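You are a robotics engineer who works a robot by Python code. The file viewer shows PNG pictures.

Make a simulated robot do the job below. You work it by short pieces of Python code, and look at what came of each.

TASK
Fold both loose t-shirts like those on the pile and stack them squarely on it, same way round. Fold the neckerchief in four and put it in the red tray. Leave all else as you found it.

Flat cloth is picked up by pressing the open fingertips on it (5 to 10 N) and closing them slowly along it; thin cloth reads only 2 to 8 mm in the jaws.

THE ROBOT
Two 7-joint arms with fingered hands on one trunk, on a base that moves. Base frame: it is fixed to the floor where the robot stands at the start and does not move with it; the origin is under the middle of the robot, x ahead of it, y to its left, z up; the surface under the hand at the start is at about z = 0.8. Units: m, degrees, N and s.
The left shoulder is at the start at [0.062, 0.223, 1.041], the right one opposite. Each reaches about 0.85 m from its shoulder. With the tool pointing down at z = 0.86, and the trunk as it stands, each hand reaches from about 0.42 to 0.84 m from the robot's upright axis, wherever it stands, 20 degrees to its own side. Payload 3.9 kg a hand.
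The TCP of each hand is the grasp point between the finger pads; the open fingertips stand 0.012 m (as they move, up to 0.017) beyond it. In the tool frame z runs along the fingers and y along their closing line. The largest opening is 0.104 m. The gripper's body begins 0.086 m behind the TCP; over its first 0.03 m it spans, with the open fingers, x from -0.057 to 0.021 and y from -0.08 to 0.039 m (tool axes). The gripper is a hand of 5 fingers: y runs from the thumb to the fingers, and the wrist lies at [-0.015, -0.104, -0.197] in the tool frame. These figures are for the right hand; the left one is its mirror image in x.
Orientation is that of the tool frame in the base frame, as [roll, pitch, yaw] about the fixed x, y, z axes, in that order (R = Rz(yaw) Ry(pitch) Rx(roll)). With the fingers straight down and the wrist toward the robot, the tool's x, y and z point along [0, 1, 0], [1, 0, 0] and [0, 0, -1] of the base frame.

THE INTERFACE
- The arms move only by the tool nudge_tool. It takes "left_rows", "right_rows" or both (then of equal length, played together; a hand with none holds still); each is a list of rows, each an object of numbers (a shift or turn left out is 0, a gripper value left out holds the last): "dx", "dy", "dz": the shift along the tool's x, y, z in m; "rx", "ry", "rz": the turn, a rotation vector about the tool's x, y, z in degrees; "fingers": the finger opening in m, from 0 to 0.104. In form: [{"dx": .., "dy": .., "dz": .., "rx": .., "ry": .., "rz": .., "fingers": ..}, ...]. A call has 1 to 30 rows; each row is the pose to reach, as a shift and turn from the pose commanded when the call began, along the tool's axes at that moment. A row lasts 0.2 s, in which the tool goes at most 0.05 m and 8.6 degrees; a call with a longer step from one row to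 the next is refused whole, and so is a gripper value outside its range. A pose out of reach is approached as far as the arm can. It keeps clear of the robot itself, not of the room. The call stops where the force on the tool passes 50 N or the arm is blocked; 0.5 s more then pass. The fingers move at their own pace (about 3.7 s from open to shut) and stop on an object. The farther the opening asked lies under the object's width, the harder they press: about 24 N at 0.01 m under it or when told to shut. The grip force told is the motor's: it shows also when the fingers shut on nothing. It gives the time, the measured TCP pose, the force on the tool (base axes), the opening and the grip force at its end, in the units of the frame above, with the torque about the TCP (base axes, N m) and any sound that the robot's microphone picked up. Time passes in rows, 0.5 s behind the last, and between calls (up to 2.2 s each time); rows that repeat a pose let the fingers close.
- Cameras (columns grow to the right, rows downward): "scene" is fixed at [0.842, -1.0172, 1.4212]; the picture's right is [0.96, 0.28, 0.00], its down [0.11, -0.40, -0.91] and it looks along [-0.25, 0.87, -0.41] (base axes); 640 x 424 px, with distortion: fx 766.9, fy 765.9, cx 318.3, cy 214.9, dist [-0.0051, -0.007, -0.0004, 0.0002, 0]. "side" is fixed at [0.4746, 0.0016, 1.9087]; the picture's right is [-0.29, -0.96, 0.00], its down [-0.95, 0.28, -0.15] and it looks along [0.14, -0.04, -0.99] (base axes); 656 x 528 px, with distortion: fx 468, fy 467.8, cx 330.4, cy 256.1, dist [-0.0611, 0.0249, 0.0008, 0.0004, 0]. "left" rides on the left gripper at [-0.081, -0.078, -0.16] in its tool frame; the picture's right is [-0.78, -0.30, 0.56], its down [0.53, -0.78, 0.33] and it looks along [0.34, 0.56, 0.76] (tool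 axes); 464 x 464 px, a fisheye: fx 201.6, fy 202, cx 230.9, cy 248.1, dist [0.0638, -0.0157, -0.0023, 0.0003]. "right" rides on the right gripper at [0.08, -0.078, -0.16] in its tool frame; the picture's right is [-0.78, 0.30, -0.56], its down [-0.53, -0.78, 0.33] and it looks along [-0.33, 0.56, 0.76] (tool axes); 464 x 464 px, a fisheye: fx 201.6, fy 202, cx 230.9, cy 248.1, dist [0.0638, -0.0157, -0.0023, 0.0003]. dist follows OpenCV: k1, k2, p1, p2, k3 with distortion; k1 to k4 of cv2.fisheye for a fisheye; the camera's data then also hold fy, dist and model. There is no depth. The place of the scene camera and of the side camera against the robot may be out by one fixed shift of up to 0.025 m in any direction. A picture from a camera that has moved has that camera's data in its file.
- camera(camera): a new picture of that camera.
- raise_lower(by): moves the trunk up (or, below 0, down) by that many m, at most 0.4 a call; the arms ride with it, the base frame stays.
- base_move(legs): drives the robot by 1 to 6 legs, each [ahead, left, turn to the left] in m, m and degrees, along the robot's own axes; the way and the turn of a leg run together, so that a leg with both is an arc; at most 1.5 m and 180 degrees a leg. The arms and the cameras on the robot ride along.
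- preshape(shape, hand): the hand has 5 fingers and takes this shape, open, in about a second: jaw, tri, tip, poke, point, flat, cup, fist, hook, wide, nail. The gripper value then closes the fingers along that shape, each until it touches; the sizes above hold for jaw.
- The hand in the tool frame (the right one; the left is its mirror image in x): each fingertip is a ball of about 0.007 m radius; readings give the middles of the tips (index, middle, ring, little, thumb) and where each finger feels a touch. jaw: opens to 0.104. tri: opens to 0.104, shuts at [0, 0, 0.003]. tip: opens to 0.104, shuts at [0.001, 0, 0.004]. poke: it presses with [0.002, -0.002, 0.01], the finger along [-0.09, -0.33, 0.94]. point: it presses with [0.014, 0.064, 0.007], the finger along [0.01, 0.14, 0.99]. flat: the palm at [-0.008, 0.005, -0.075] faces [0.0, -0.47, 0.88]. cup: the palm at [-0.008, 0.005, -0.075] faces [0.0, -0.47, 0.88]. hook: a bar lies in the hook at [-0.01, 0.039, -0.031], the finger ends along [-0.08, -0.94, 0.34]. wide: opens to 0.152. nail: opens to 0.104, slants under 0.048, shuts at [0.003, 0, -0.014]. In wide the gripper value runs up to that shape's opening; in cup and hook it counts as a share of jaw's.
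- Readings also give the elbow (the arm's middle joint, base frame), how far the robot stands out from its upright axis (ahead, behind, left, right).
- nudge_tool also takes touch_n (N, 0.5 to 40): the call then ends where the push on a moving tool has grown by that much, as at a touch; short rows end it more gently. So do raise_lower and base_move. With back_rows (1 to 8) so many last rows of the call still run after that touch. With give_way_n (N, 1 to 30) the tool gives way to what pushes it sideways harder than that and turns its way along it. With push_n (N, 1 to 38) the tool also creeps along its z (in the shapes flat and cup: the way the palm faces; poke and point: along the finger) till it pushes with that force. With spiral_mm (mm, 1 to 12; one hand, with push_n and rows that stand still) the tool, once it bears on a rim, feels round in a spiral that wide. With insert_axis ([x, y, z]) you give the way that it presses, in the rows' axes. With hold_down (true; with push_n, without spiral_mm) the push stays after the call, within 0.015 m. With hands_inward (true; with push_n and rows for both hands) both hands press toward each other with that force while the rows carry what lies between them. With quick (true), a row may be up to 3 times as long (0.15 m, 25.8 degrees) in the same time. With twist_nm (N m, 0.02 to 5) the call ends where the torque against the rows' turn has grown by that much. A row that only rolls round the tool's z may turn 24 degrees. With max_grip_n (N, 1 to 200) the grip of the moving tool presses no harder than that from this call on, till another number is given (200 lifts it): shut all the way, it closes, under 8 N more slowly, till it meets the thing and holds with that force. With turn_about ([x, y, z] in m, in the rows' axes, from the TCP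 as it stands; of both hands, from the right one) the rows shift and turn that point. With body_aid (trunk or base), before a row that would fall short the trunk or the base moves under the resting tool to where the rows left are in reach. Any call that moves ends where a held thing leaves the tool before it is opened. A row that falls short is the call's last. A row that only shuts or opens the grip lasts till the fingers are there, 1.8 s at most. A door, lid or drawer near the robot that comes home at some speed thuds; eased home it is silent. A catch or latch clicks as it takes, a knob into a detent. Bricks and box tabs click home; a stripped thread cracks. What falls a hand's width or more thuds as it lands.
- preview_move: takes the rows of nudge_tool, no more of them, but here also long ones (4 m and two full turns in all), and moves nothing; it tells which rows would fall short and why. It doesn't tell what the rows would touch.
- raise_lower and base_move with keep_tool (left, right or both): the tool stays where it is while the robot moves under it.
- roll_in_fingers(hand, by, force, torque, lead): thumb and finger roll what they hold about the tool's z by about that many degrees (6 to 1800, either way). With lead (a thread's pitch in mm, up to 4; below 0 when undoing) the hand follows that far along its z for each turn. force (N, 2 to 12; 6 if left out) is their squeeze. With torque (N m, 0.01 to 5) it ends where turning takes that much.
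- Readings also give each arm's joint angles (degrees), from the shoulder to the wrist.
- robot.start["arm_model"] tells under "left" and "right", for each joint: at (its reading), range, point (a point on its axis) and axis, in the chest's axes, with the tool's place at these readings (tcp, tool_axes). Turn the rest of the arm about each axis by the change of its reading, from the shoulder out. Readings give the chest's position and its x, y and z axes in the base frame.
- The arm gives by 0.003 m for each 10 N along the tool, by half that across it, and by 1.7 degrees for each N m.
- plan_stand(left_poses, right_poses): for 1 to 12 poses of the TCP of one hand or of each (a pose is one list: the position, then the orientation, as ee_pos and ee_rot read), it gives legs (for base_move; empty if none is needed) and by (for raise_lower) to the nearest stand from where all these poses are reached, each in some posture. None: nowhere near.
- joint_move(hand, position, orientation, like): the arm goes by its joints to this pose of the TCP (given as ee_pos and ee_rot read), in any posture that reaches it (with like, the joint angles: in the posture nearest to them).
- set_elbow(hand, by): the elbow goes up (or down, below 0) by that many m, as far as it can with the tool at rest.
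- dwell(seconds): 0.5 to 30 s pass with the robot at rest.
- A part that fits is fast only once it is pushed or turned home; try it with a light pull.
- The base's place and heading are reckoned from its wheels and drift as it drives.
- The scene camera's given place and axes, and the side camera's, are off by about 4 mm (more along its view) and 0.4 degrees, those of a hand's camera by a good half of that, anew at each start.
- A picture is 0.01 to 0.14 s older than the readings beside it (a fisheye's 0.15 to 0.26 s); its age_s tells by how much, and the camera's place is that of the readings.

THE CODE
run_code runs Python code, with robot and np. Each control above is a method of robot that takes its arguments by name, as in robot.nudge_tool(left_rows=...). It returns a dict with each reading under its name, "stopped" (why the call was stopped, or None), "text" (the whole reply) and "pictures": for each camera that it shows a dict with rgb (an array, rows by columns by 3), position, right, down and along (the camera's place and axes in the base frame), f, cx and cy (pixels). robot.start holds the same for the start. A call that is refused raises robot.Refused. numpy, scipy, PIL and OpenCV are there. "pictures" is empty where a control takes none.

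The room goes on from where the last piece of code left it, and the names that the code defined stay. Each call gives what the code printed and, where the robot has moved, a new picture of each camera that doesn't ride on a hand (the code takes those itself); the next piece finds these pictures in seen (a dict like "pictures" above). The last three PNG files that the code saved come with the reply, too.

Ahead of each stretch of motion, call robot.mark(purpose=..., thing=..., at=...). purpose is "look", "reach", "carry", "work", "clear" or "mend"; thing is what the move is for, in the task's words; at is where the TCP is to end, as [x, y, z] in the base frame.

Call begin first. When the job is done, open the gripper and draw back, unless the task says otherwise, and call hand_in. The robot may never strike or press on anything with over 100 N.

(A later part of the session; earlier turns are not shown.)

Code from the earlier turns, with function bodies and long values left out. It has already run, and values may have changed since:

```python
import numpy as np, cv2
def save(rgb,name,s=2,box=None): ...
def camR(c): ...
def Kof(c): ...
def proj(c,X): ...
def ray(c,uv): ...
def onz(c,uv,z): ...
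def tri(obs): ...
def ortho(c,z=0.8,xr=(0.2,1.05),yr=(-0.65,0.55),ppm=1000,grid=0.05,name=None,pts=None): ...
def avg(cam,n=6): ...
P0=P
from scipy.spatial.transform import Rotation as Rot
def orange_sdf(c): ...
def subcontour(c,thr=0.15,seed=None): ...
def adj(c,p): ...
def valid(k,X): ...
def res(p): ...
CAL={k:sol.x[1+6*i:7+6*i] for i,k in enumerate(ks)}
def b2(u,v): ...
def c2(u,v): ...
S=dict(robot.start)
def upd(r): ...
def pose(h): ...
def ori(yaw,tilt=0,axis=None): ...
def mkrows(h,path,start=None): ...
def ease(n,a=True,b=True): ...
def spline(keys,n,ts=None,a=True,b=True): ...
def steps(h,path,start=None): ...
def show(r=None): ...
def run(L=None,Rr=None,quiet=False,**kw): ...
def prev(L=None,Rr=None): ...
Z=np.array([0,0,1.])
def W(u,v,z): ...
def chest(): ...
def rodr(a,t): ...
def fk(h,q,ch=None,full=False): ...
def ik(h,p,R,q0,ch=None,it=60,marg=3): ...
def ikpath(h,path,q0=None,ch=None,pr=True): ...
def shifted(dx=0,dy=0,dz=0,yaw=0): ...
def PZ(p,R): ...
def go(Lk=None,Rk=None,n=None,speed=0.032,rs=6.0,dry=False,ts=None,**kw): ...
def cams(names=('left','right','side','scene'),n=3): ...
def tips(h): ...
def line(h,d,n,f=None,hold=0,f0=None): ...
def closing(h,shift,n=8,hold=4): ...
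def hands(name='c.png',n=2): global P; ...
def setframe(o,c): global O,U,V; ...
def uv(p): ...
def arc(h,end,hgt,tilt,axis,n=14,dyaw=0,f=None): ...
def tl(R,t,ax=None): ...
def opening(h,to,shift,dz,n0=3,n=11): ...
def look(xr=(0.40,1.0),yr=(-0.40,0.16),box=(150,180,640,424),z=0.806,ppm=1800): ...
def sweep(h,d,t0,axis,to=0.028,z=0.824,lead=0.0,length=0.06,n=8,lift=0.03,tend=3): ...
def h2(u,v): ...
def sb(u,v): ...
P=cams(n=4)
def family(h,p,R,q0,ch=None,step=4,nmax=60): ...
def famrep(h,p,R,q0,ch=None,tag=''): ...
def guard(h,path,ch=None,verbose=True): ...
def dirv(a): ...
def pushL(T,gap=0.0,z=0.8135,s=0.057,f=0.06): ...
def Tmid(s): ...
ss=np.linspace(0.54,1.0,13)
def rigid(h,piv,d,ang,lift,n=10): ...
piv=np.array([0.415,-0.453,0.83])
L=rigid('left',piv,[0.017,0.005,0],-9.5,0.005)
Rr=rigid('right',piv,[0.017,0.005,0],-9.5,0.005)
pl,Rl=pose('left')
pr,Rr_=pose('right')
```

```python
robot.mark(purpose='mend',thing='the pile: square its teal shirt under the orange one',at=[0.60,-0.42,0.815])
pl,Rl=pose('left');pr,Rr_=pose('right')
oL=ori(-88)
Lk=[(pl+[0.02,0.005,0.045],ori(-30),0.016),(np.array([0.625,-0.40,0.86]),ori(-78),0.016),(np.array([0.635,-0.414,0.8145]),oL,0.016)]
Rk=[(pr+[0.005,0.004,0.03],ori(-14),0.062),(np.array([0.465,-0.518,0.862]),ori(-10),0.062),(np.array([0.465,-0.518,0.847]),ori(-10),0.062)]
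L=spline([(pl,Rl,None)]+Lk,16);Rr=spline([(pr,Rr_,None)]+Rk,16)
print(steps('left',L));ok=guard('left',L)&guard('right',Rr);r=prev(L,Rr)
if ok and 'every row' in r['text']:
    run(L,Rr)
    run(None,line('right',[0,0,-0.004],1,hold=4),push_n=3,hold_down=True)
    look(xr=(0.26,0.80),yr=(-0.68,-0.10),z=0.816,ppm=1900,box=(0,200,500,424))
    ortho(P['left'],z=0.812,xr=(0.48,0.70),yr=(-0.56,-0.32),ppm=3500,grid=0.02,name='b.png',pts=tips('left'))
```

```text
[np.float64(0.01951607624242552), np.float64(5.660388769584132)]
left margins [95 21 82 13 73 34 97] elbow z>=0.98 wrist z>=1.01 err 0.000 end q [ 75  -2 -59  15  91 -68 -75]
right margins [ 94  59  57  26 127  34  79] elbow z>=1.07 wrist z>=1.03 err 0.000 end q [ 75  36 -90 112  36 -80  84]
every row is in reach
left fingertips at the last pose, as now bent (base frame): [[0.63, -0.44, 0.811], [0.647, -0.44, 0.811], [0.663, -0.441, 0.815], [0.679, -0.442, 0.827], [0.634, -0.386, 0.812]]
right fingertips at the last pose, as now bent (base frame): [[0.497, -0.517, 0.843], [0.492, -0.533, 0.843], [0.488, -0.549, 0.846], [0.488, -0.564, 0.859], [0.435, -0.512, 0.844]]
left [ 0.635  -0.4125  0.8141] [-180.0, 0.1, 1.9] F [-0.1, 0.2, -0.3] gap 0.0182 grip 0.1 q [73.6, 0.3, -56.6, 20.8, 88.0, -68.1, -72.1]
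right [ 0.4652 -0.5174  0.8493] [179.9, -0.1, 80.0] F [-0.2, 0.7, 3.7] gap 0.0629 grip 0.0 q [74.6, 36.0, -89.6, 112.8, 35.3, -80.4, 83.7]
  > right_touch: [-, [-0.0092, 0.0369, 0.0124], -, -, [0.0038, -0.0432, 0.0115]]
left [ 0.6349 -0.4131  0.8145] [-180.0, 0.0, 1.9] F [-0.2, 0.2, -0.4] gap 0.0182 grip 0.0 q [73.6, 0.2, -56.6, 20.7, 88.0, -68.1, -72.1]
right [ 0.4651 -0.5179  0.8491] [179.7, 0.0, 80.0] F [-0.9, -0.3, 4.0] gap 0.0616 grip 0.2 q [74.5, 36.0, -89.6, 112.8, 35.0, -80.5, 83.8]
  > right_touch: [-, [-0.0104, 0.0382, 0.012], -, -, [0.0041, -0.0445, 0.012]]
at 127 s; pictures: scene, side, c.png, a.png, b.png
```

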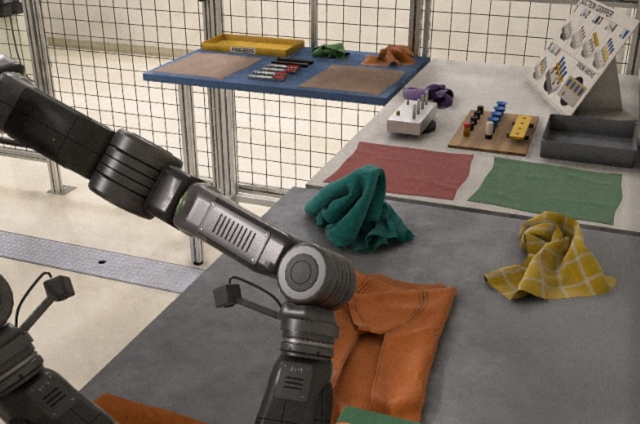

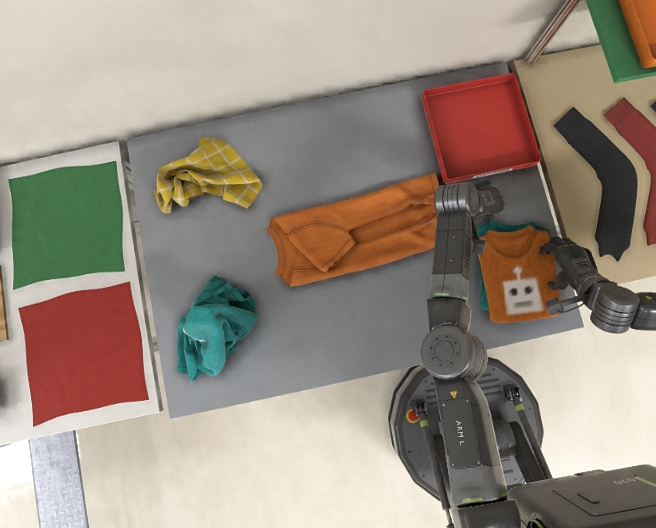

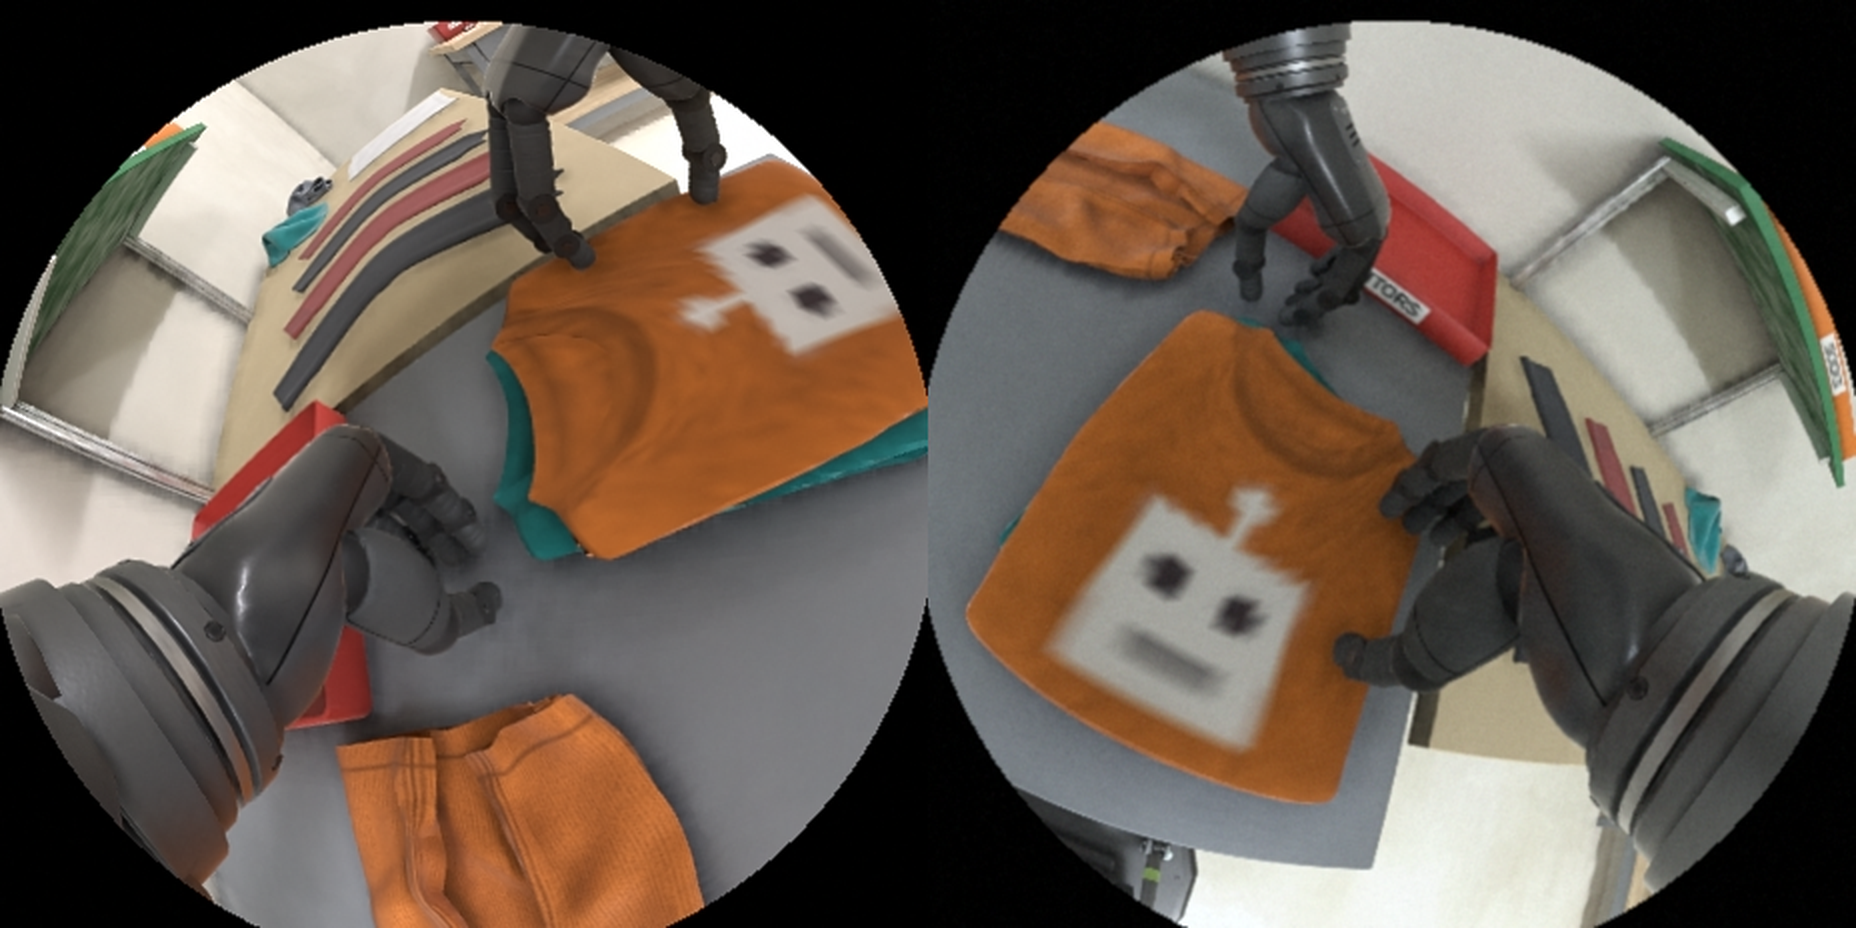

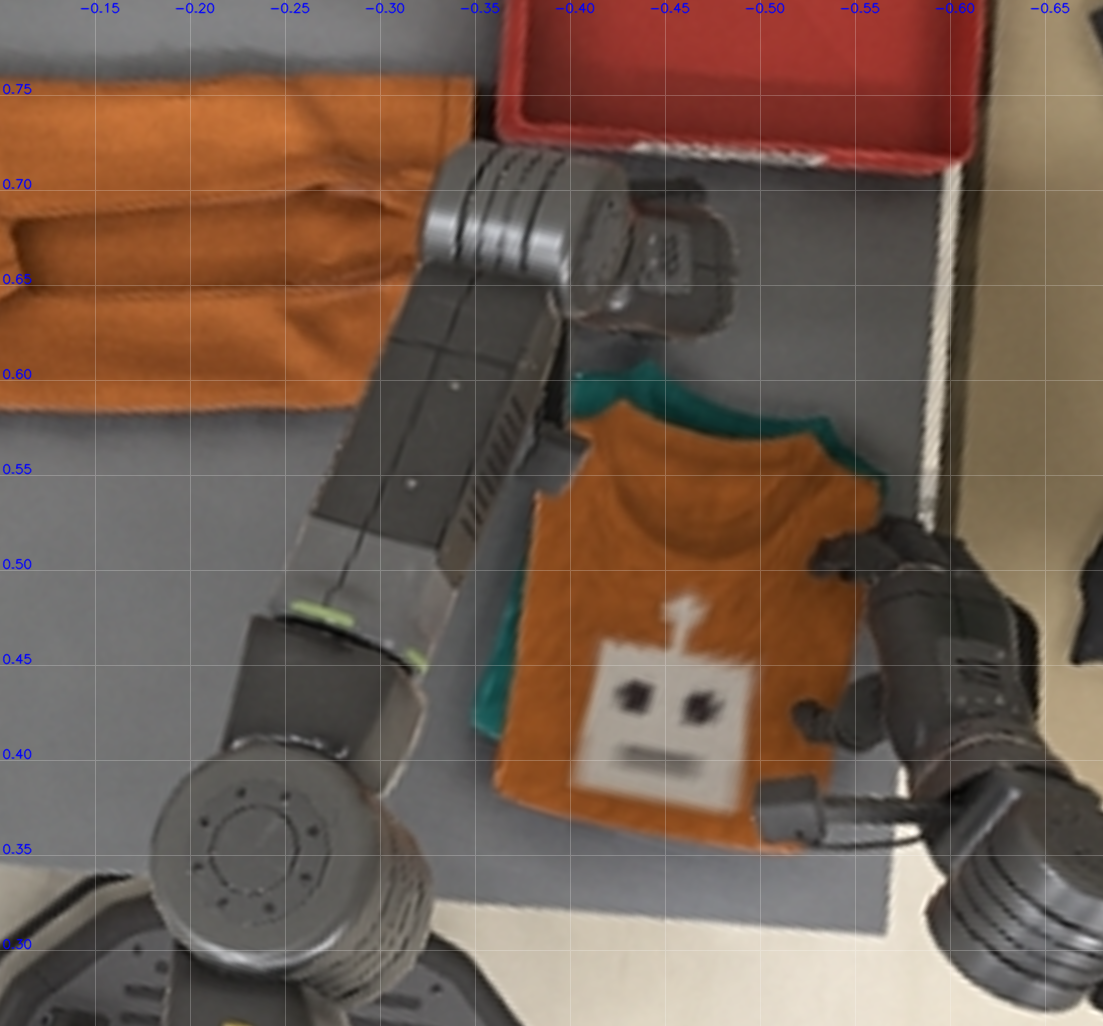

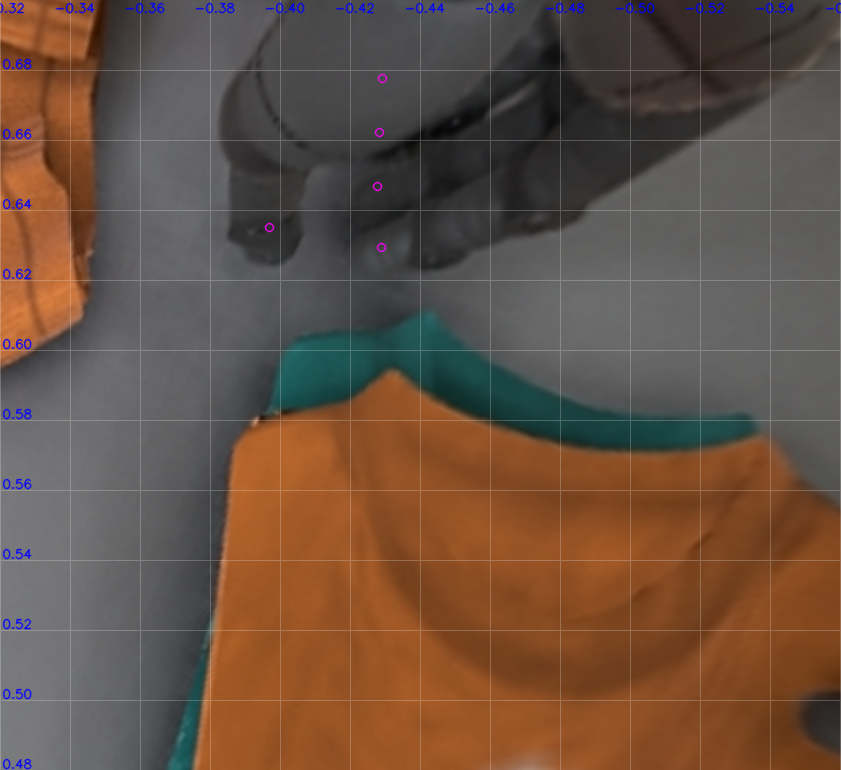

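```python
pl,Rl=pose('left')
L=spline([(pl,Rl,None),(pl+[-0.010,-0.002,0],Rl,None),(pl+[-0.035,0.012,0],ori(-84),None)],9)
run(L,None,touch_n=9)
look(xr=(0.26,0.80),yr=(-0.68,-0.10),z=0.816,ppm=1900,box=(0,200,500,424))
ortho(P['left'],z=0.812,xr=(0.48,0.70),yr=(-0.56,-0.32),ppm=3500,grid=0.02,name='b.png',pts=tips('left'))
```

```text
left [ 0.6001 -0.4019  0.8147] [-179.9, -0.2, 6.0] F [0.8, 0.5, 0.8] gap 0.0182 grip 0.1 q [66.4, 13.8, -61.4, 52.0, 84.4, -64.2, -50.7]
right [ 0.4648 -0.5178  0.8497] [179.8, 0.0, 80.0] F [-0.5, 0.1, 3.1] gap 0.0637 grip 0.1 q [74.5, 36.1, -89.6, 112.9, 35.2, -80.5, 83.6]
  > left_touch: [[-0.0141, 0.0275, -0.007], -, -, -, -]
  > right_touch: [-, [-0.0093, 0.0376, 0.012], -, -, [0.004, -0.0445, 0.012]]
at 130 s; pictures: scene, side, c.png, a.png, b.png
```

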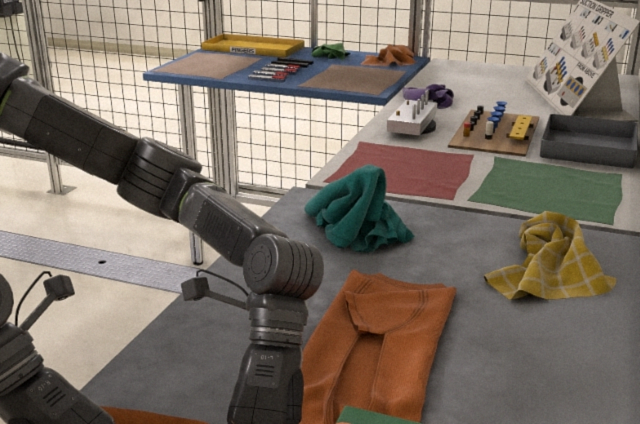

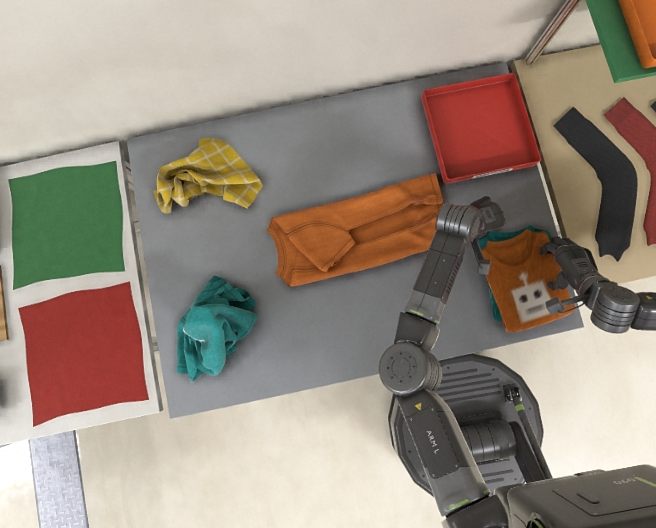

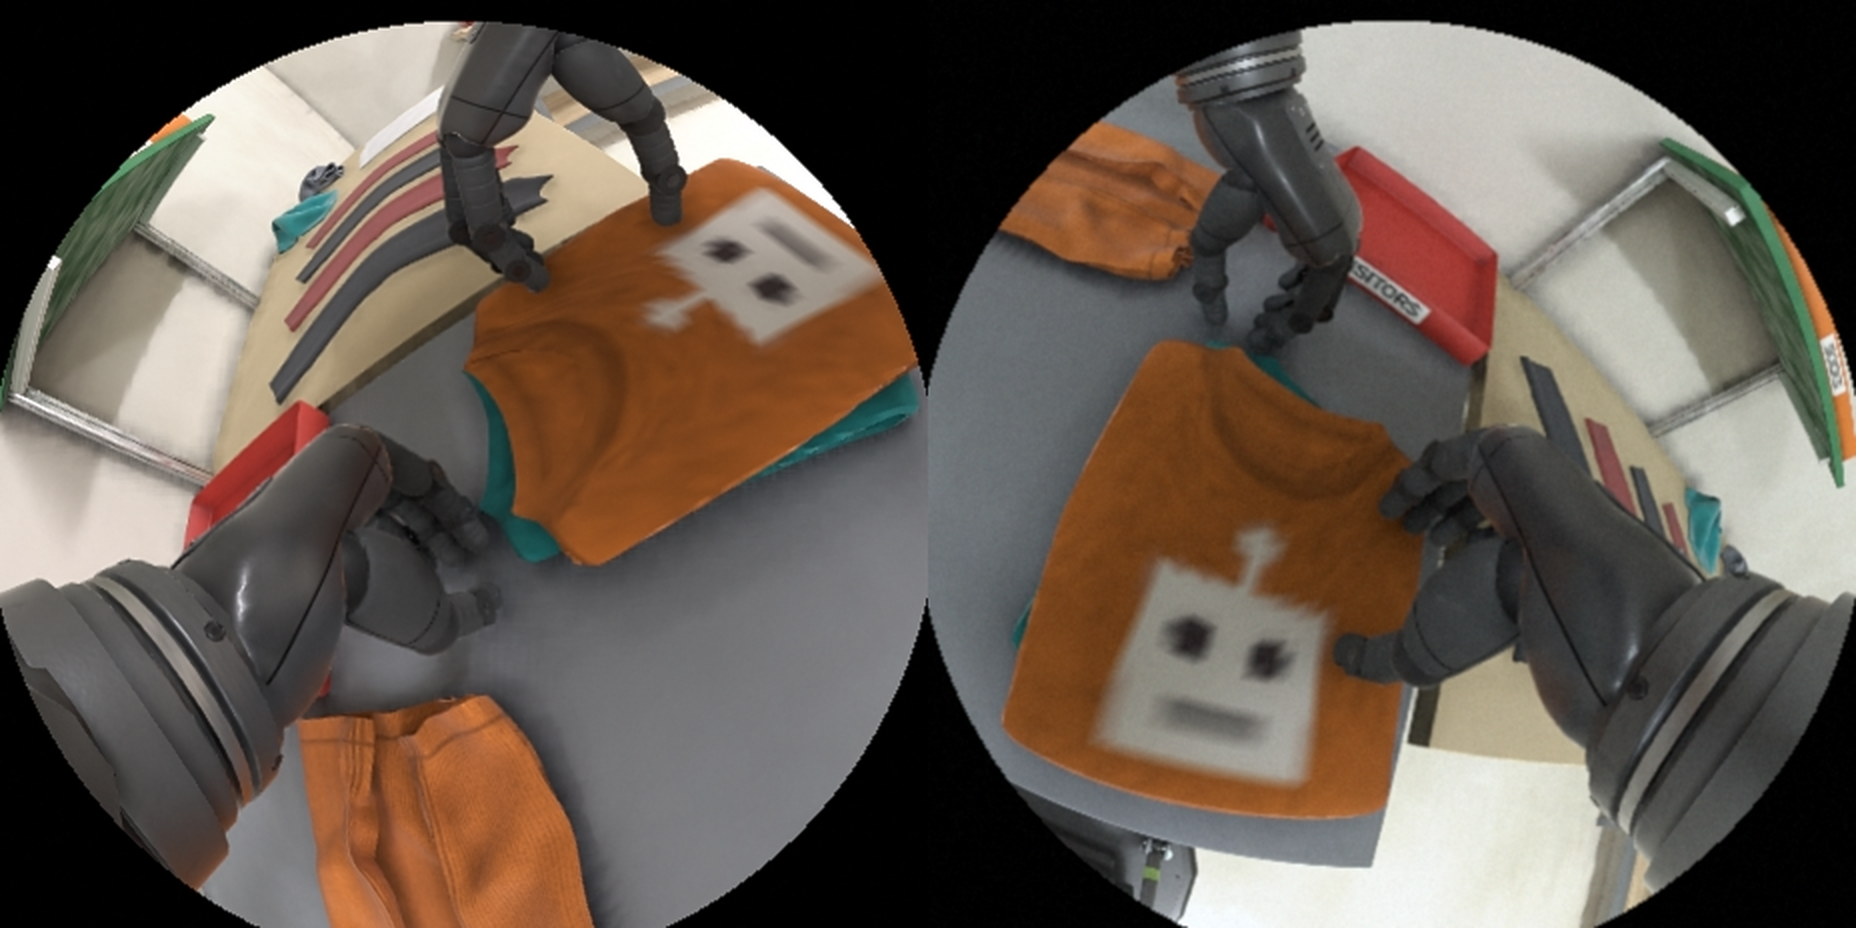

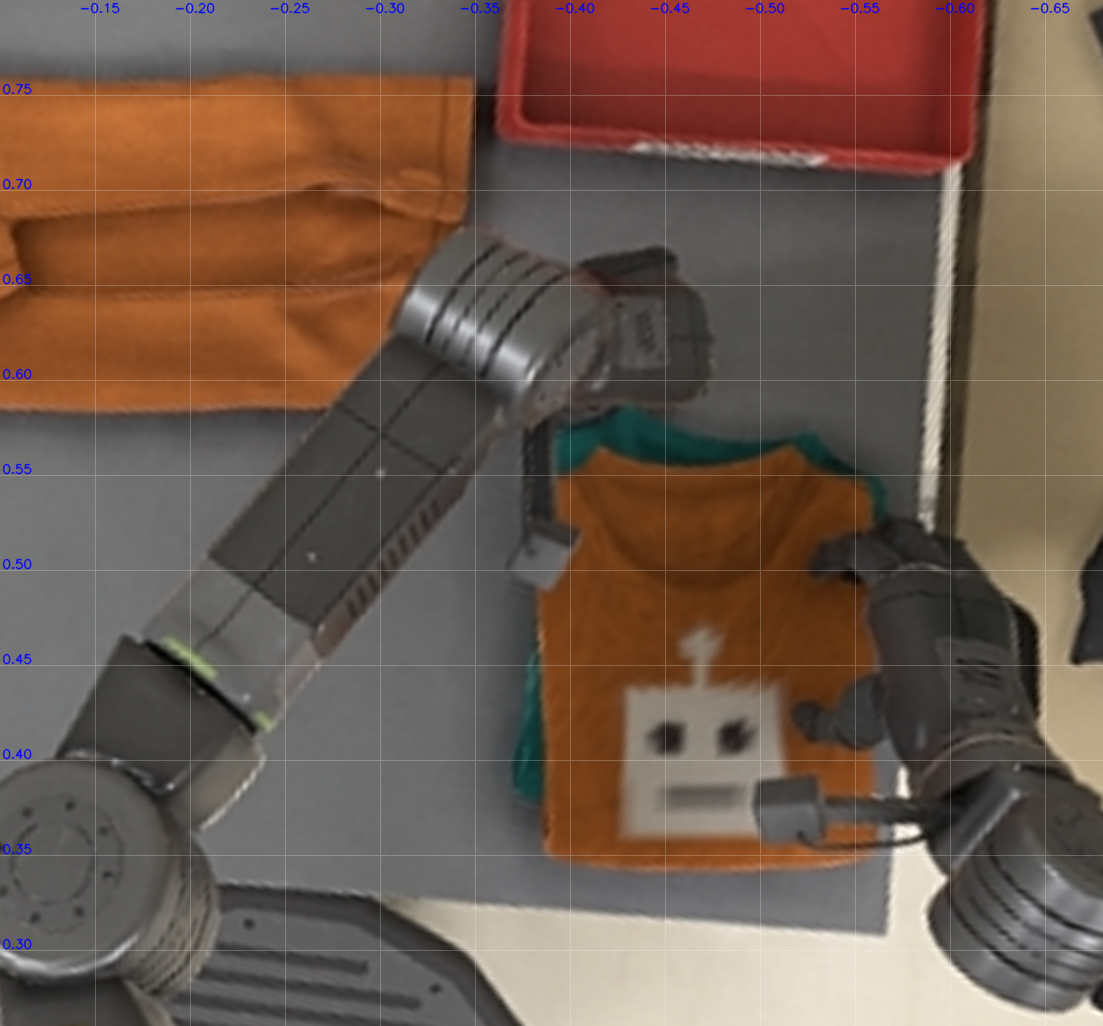

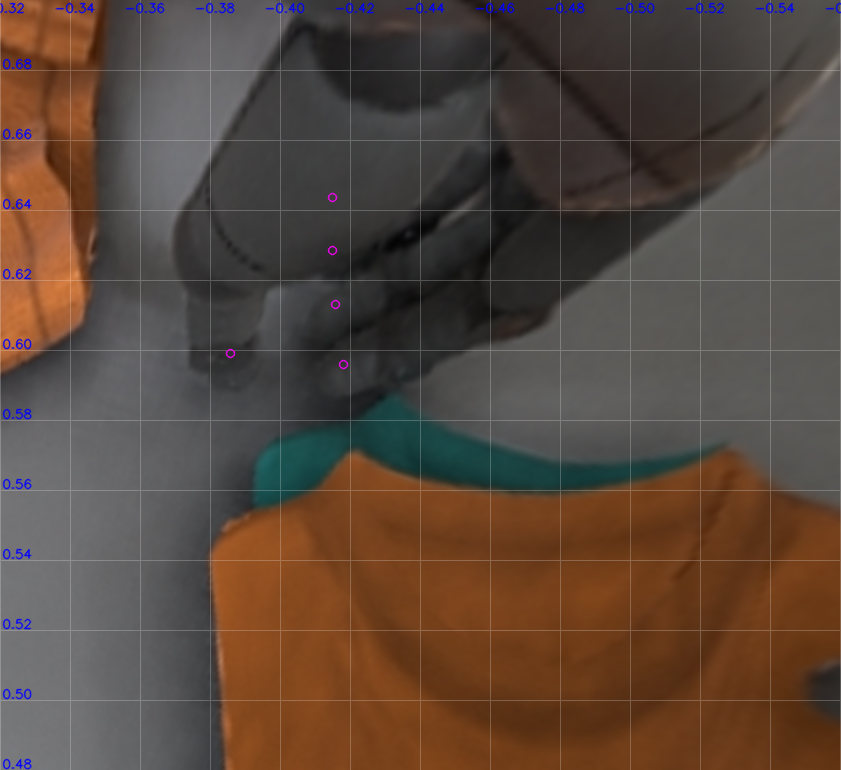

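```python
robot.mark(purpose='mend',thing='the pile: square its orange shirt on the teal one',at=[0.325,-0.39,0.823])
pr,Rr_=pose('right')
Rk=[(pr+[-0.005,0,0.022],ori(-6),0.062),(np.array([0.33,-0.47,0.875]),ori(45),0.062),(np.array([0.283,-0.42,0.85]),ori(68),0.016),(np.array([0.28,-0.414,0.8225]),ori(70),0.016)]
Rr=spline([(pr,Rr_,None)]+Rk,20)
print(steps('right',Rr));ok=guard('right',Rr);r=prev(None,Rr+[(np.array([0.326,-0.39,0.8225]),ori(66),None)])
if ok and 'every row' in r['text']:
    r=run(None,Rr)
    look(xr=(0.22,0.76),yr=(-0.68,-0.10),z=0.83,ppm=1900,box=(0,200,500,424))
    ortho(P['right'],z=0.83,xr=(0.24,0.46),yr=(-0.54,-0.30),ppm=3500,grid=0.02,name='b.png',pts=tips('right'))
```

```text
[np.float64(0.017987155821490974), np.float64(5.060087032290961)]
right margins [ 90  60  44   9 110  35  90] elbow z>=1.08 wrist z>=1.02 err 0.000 end q [  76   41 -103  130   52  -45   21]
every row is in reach
right fingertips at the last pose, as now bent (base frame): [[0.336, -0.352, 0.817], [0.352, -0.359, 0.817], [0.366, -0.366, 0.821], [0.381, -0.37, 0.833], [0.31, -0.425, 0.818]]
left [ 0.6    -0.4021  0.8144] [-179.8, -0.2, 6.0] F [0.0, 0.2, 0.0] gap 0.0179 grip 0.1 q [66.4, 13.9, -61.4, 52.2, 84.3, -64.2, -50.6]
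right [ 0.2795 -0.414   0.8214] [-179.9, -0.2, 160.1] F [-0.2, -0.4, 0.4] gap 0.0159 grip 0.1 q [75.1, 41.3, -102.6, 130.5, 51.6, -45.5, 20.4]
at 135 s; pictures: scene, side, c.png, a.png, b.png
```

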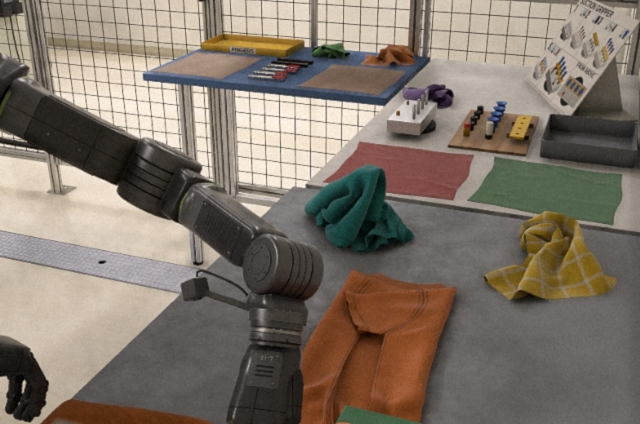

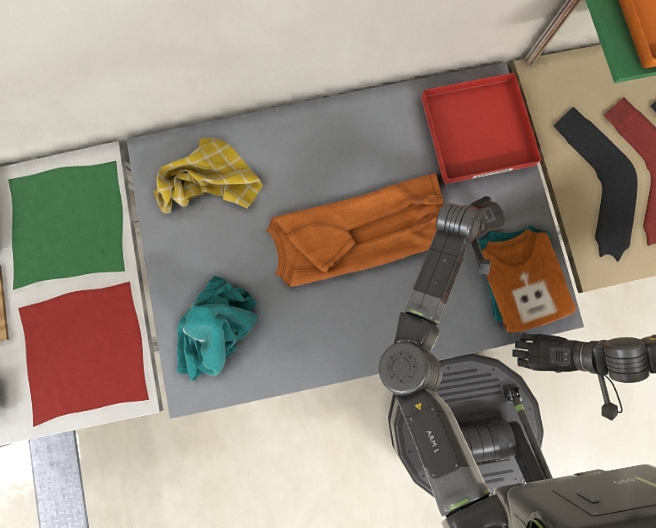

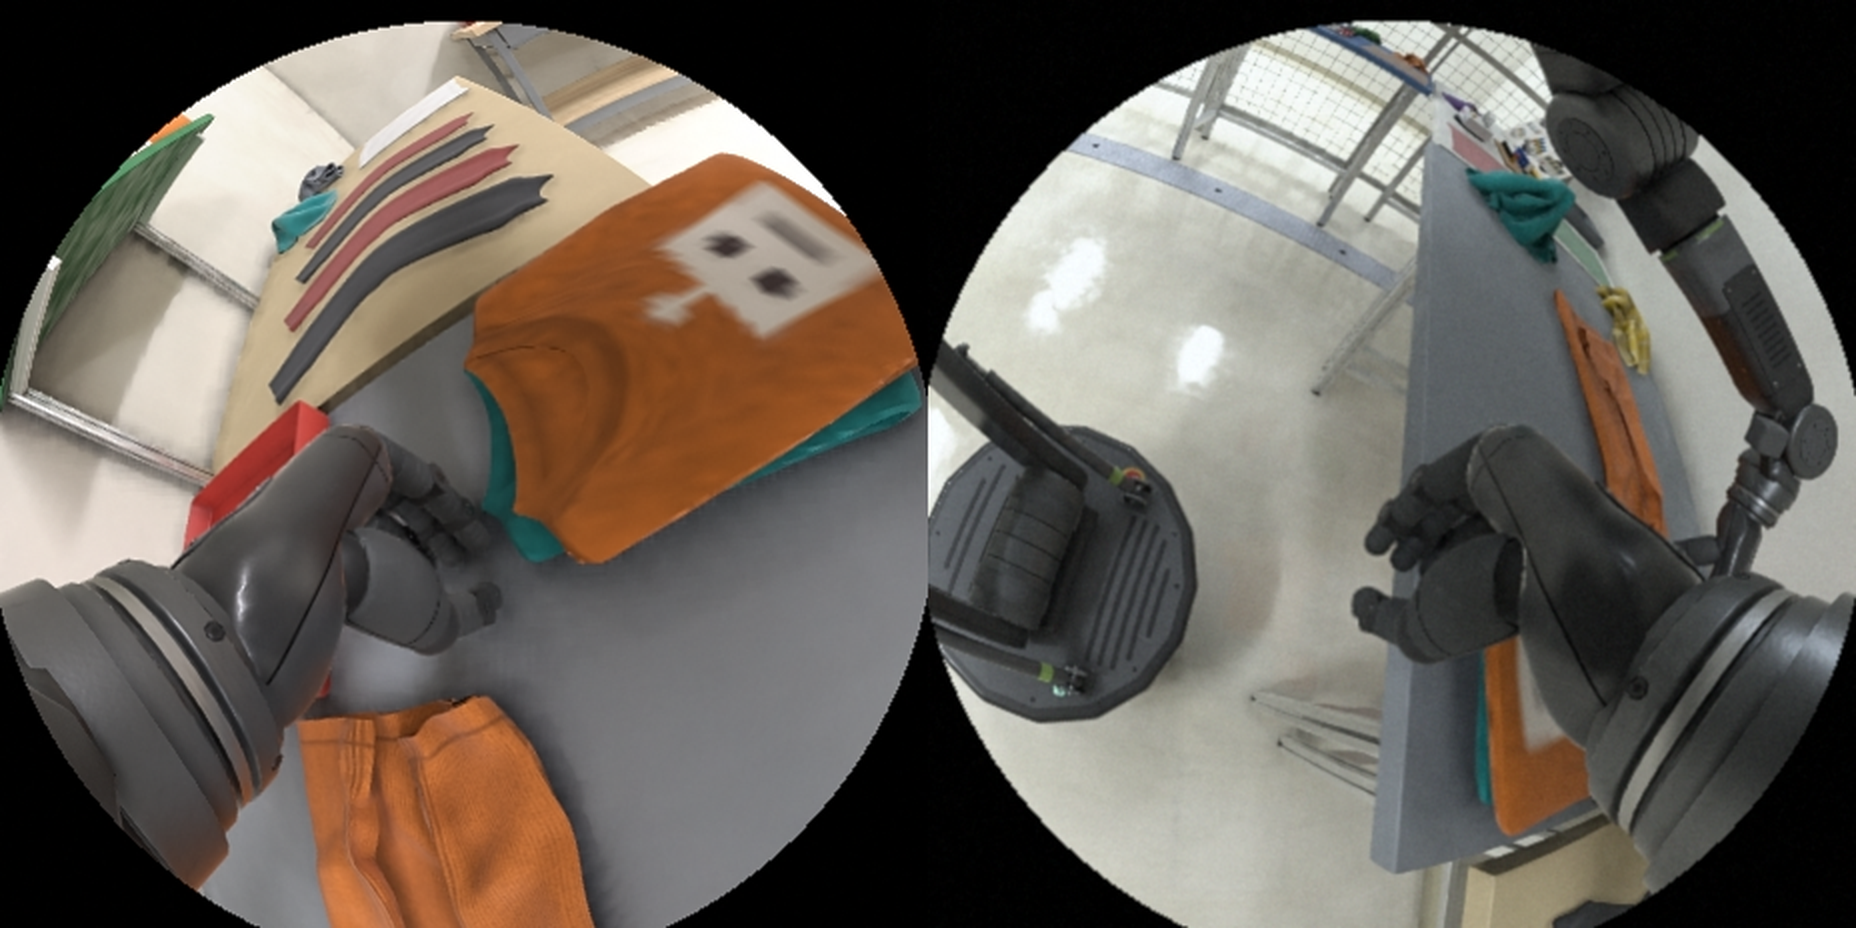

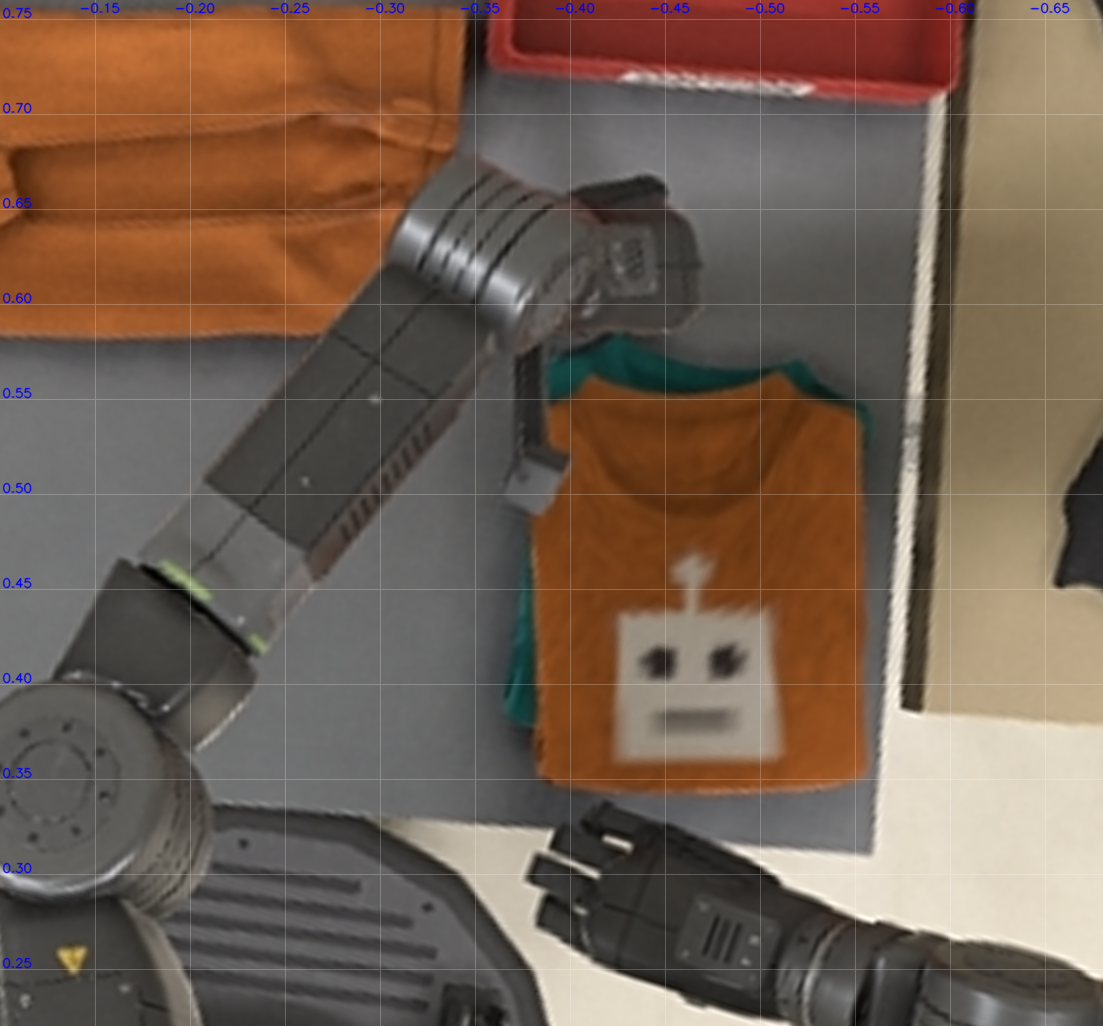

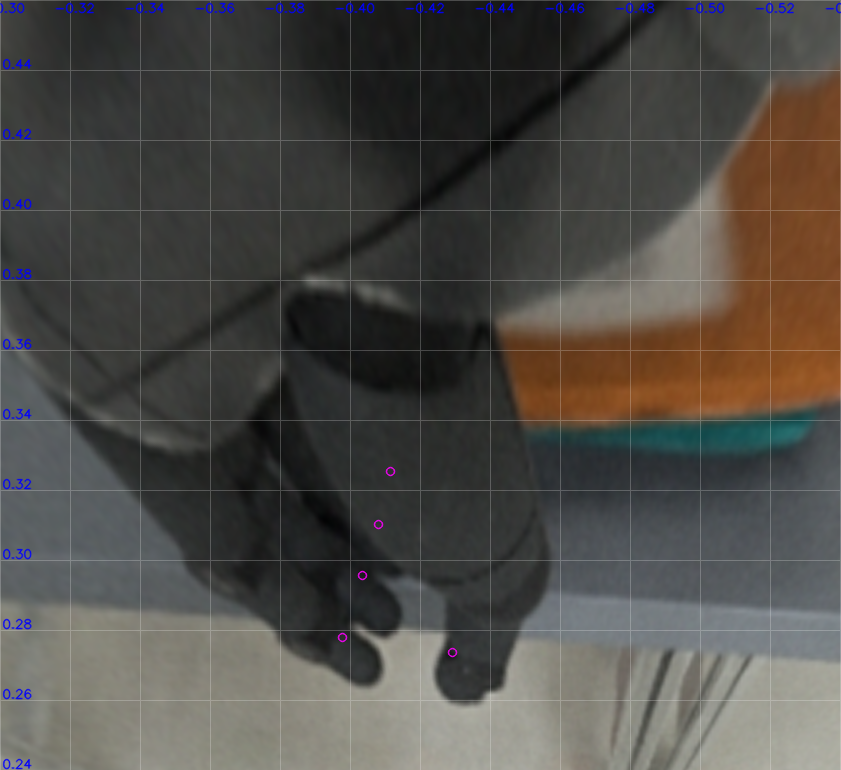

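```python
pr,Rr_=pose('right')
Rr=spline([(pr,Rr_,None),(np.array([0.290,-0.414,0.8195]),Rr_,None),(np.array([0.319,-0.395,0.8195]),ori(67),None)],9)
run(None,Rr,touch_n=6)
look(xr=(0.22,0.76),yr=(-0.68,-0.10),z=0.83,ppm=1900,box=(0,200,500,424))
ortho(adj(P0['side'],CAL['side']),xr=(0.22,0.76),yr=(-0.68,-0.10),z=0.83,ppm=1900,name='b.png');
```

```text
left [ 0.6004 -0.402   0.8142] [-179.9, -0.2, 6.1] F [1.6, -0.2, -0.4] gap 0.0179 grip 0.0 q [66.5, 13.9, -61.4, 52.1, 84.3, -64.2, -50.5]
right [ 0.3187 -0.3952  0.8205] [179.7, -0.1, 157.2] F [-2.5, 0.0, 0.4] gap 0.0161 grip 0.0 q [76.5, 36.2, -101.5, 123.5, 53.8, -44.7, 21.8]
  > left_touch: [[-0.0138, 0.0251, -0.0164], -, -, -, -]
  > right_touch: [-, -, -, [-0.0478, 0.0185, -0.0139], -]
at 137 s; pictures: scene, side, c.png, a.png, b.png
```

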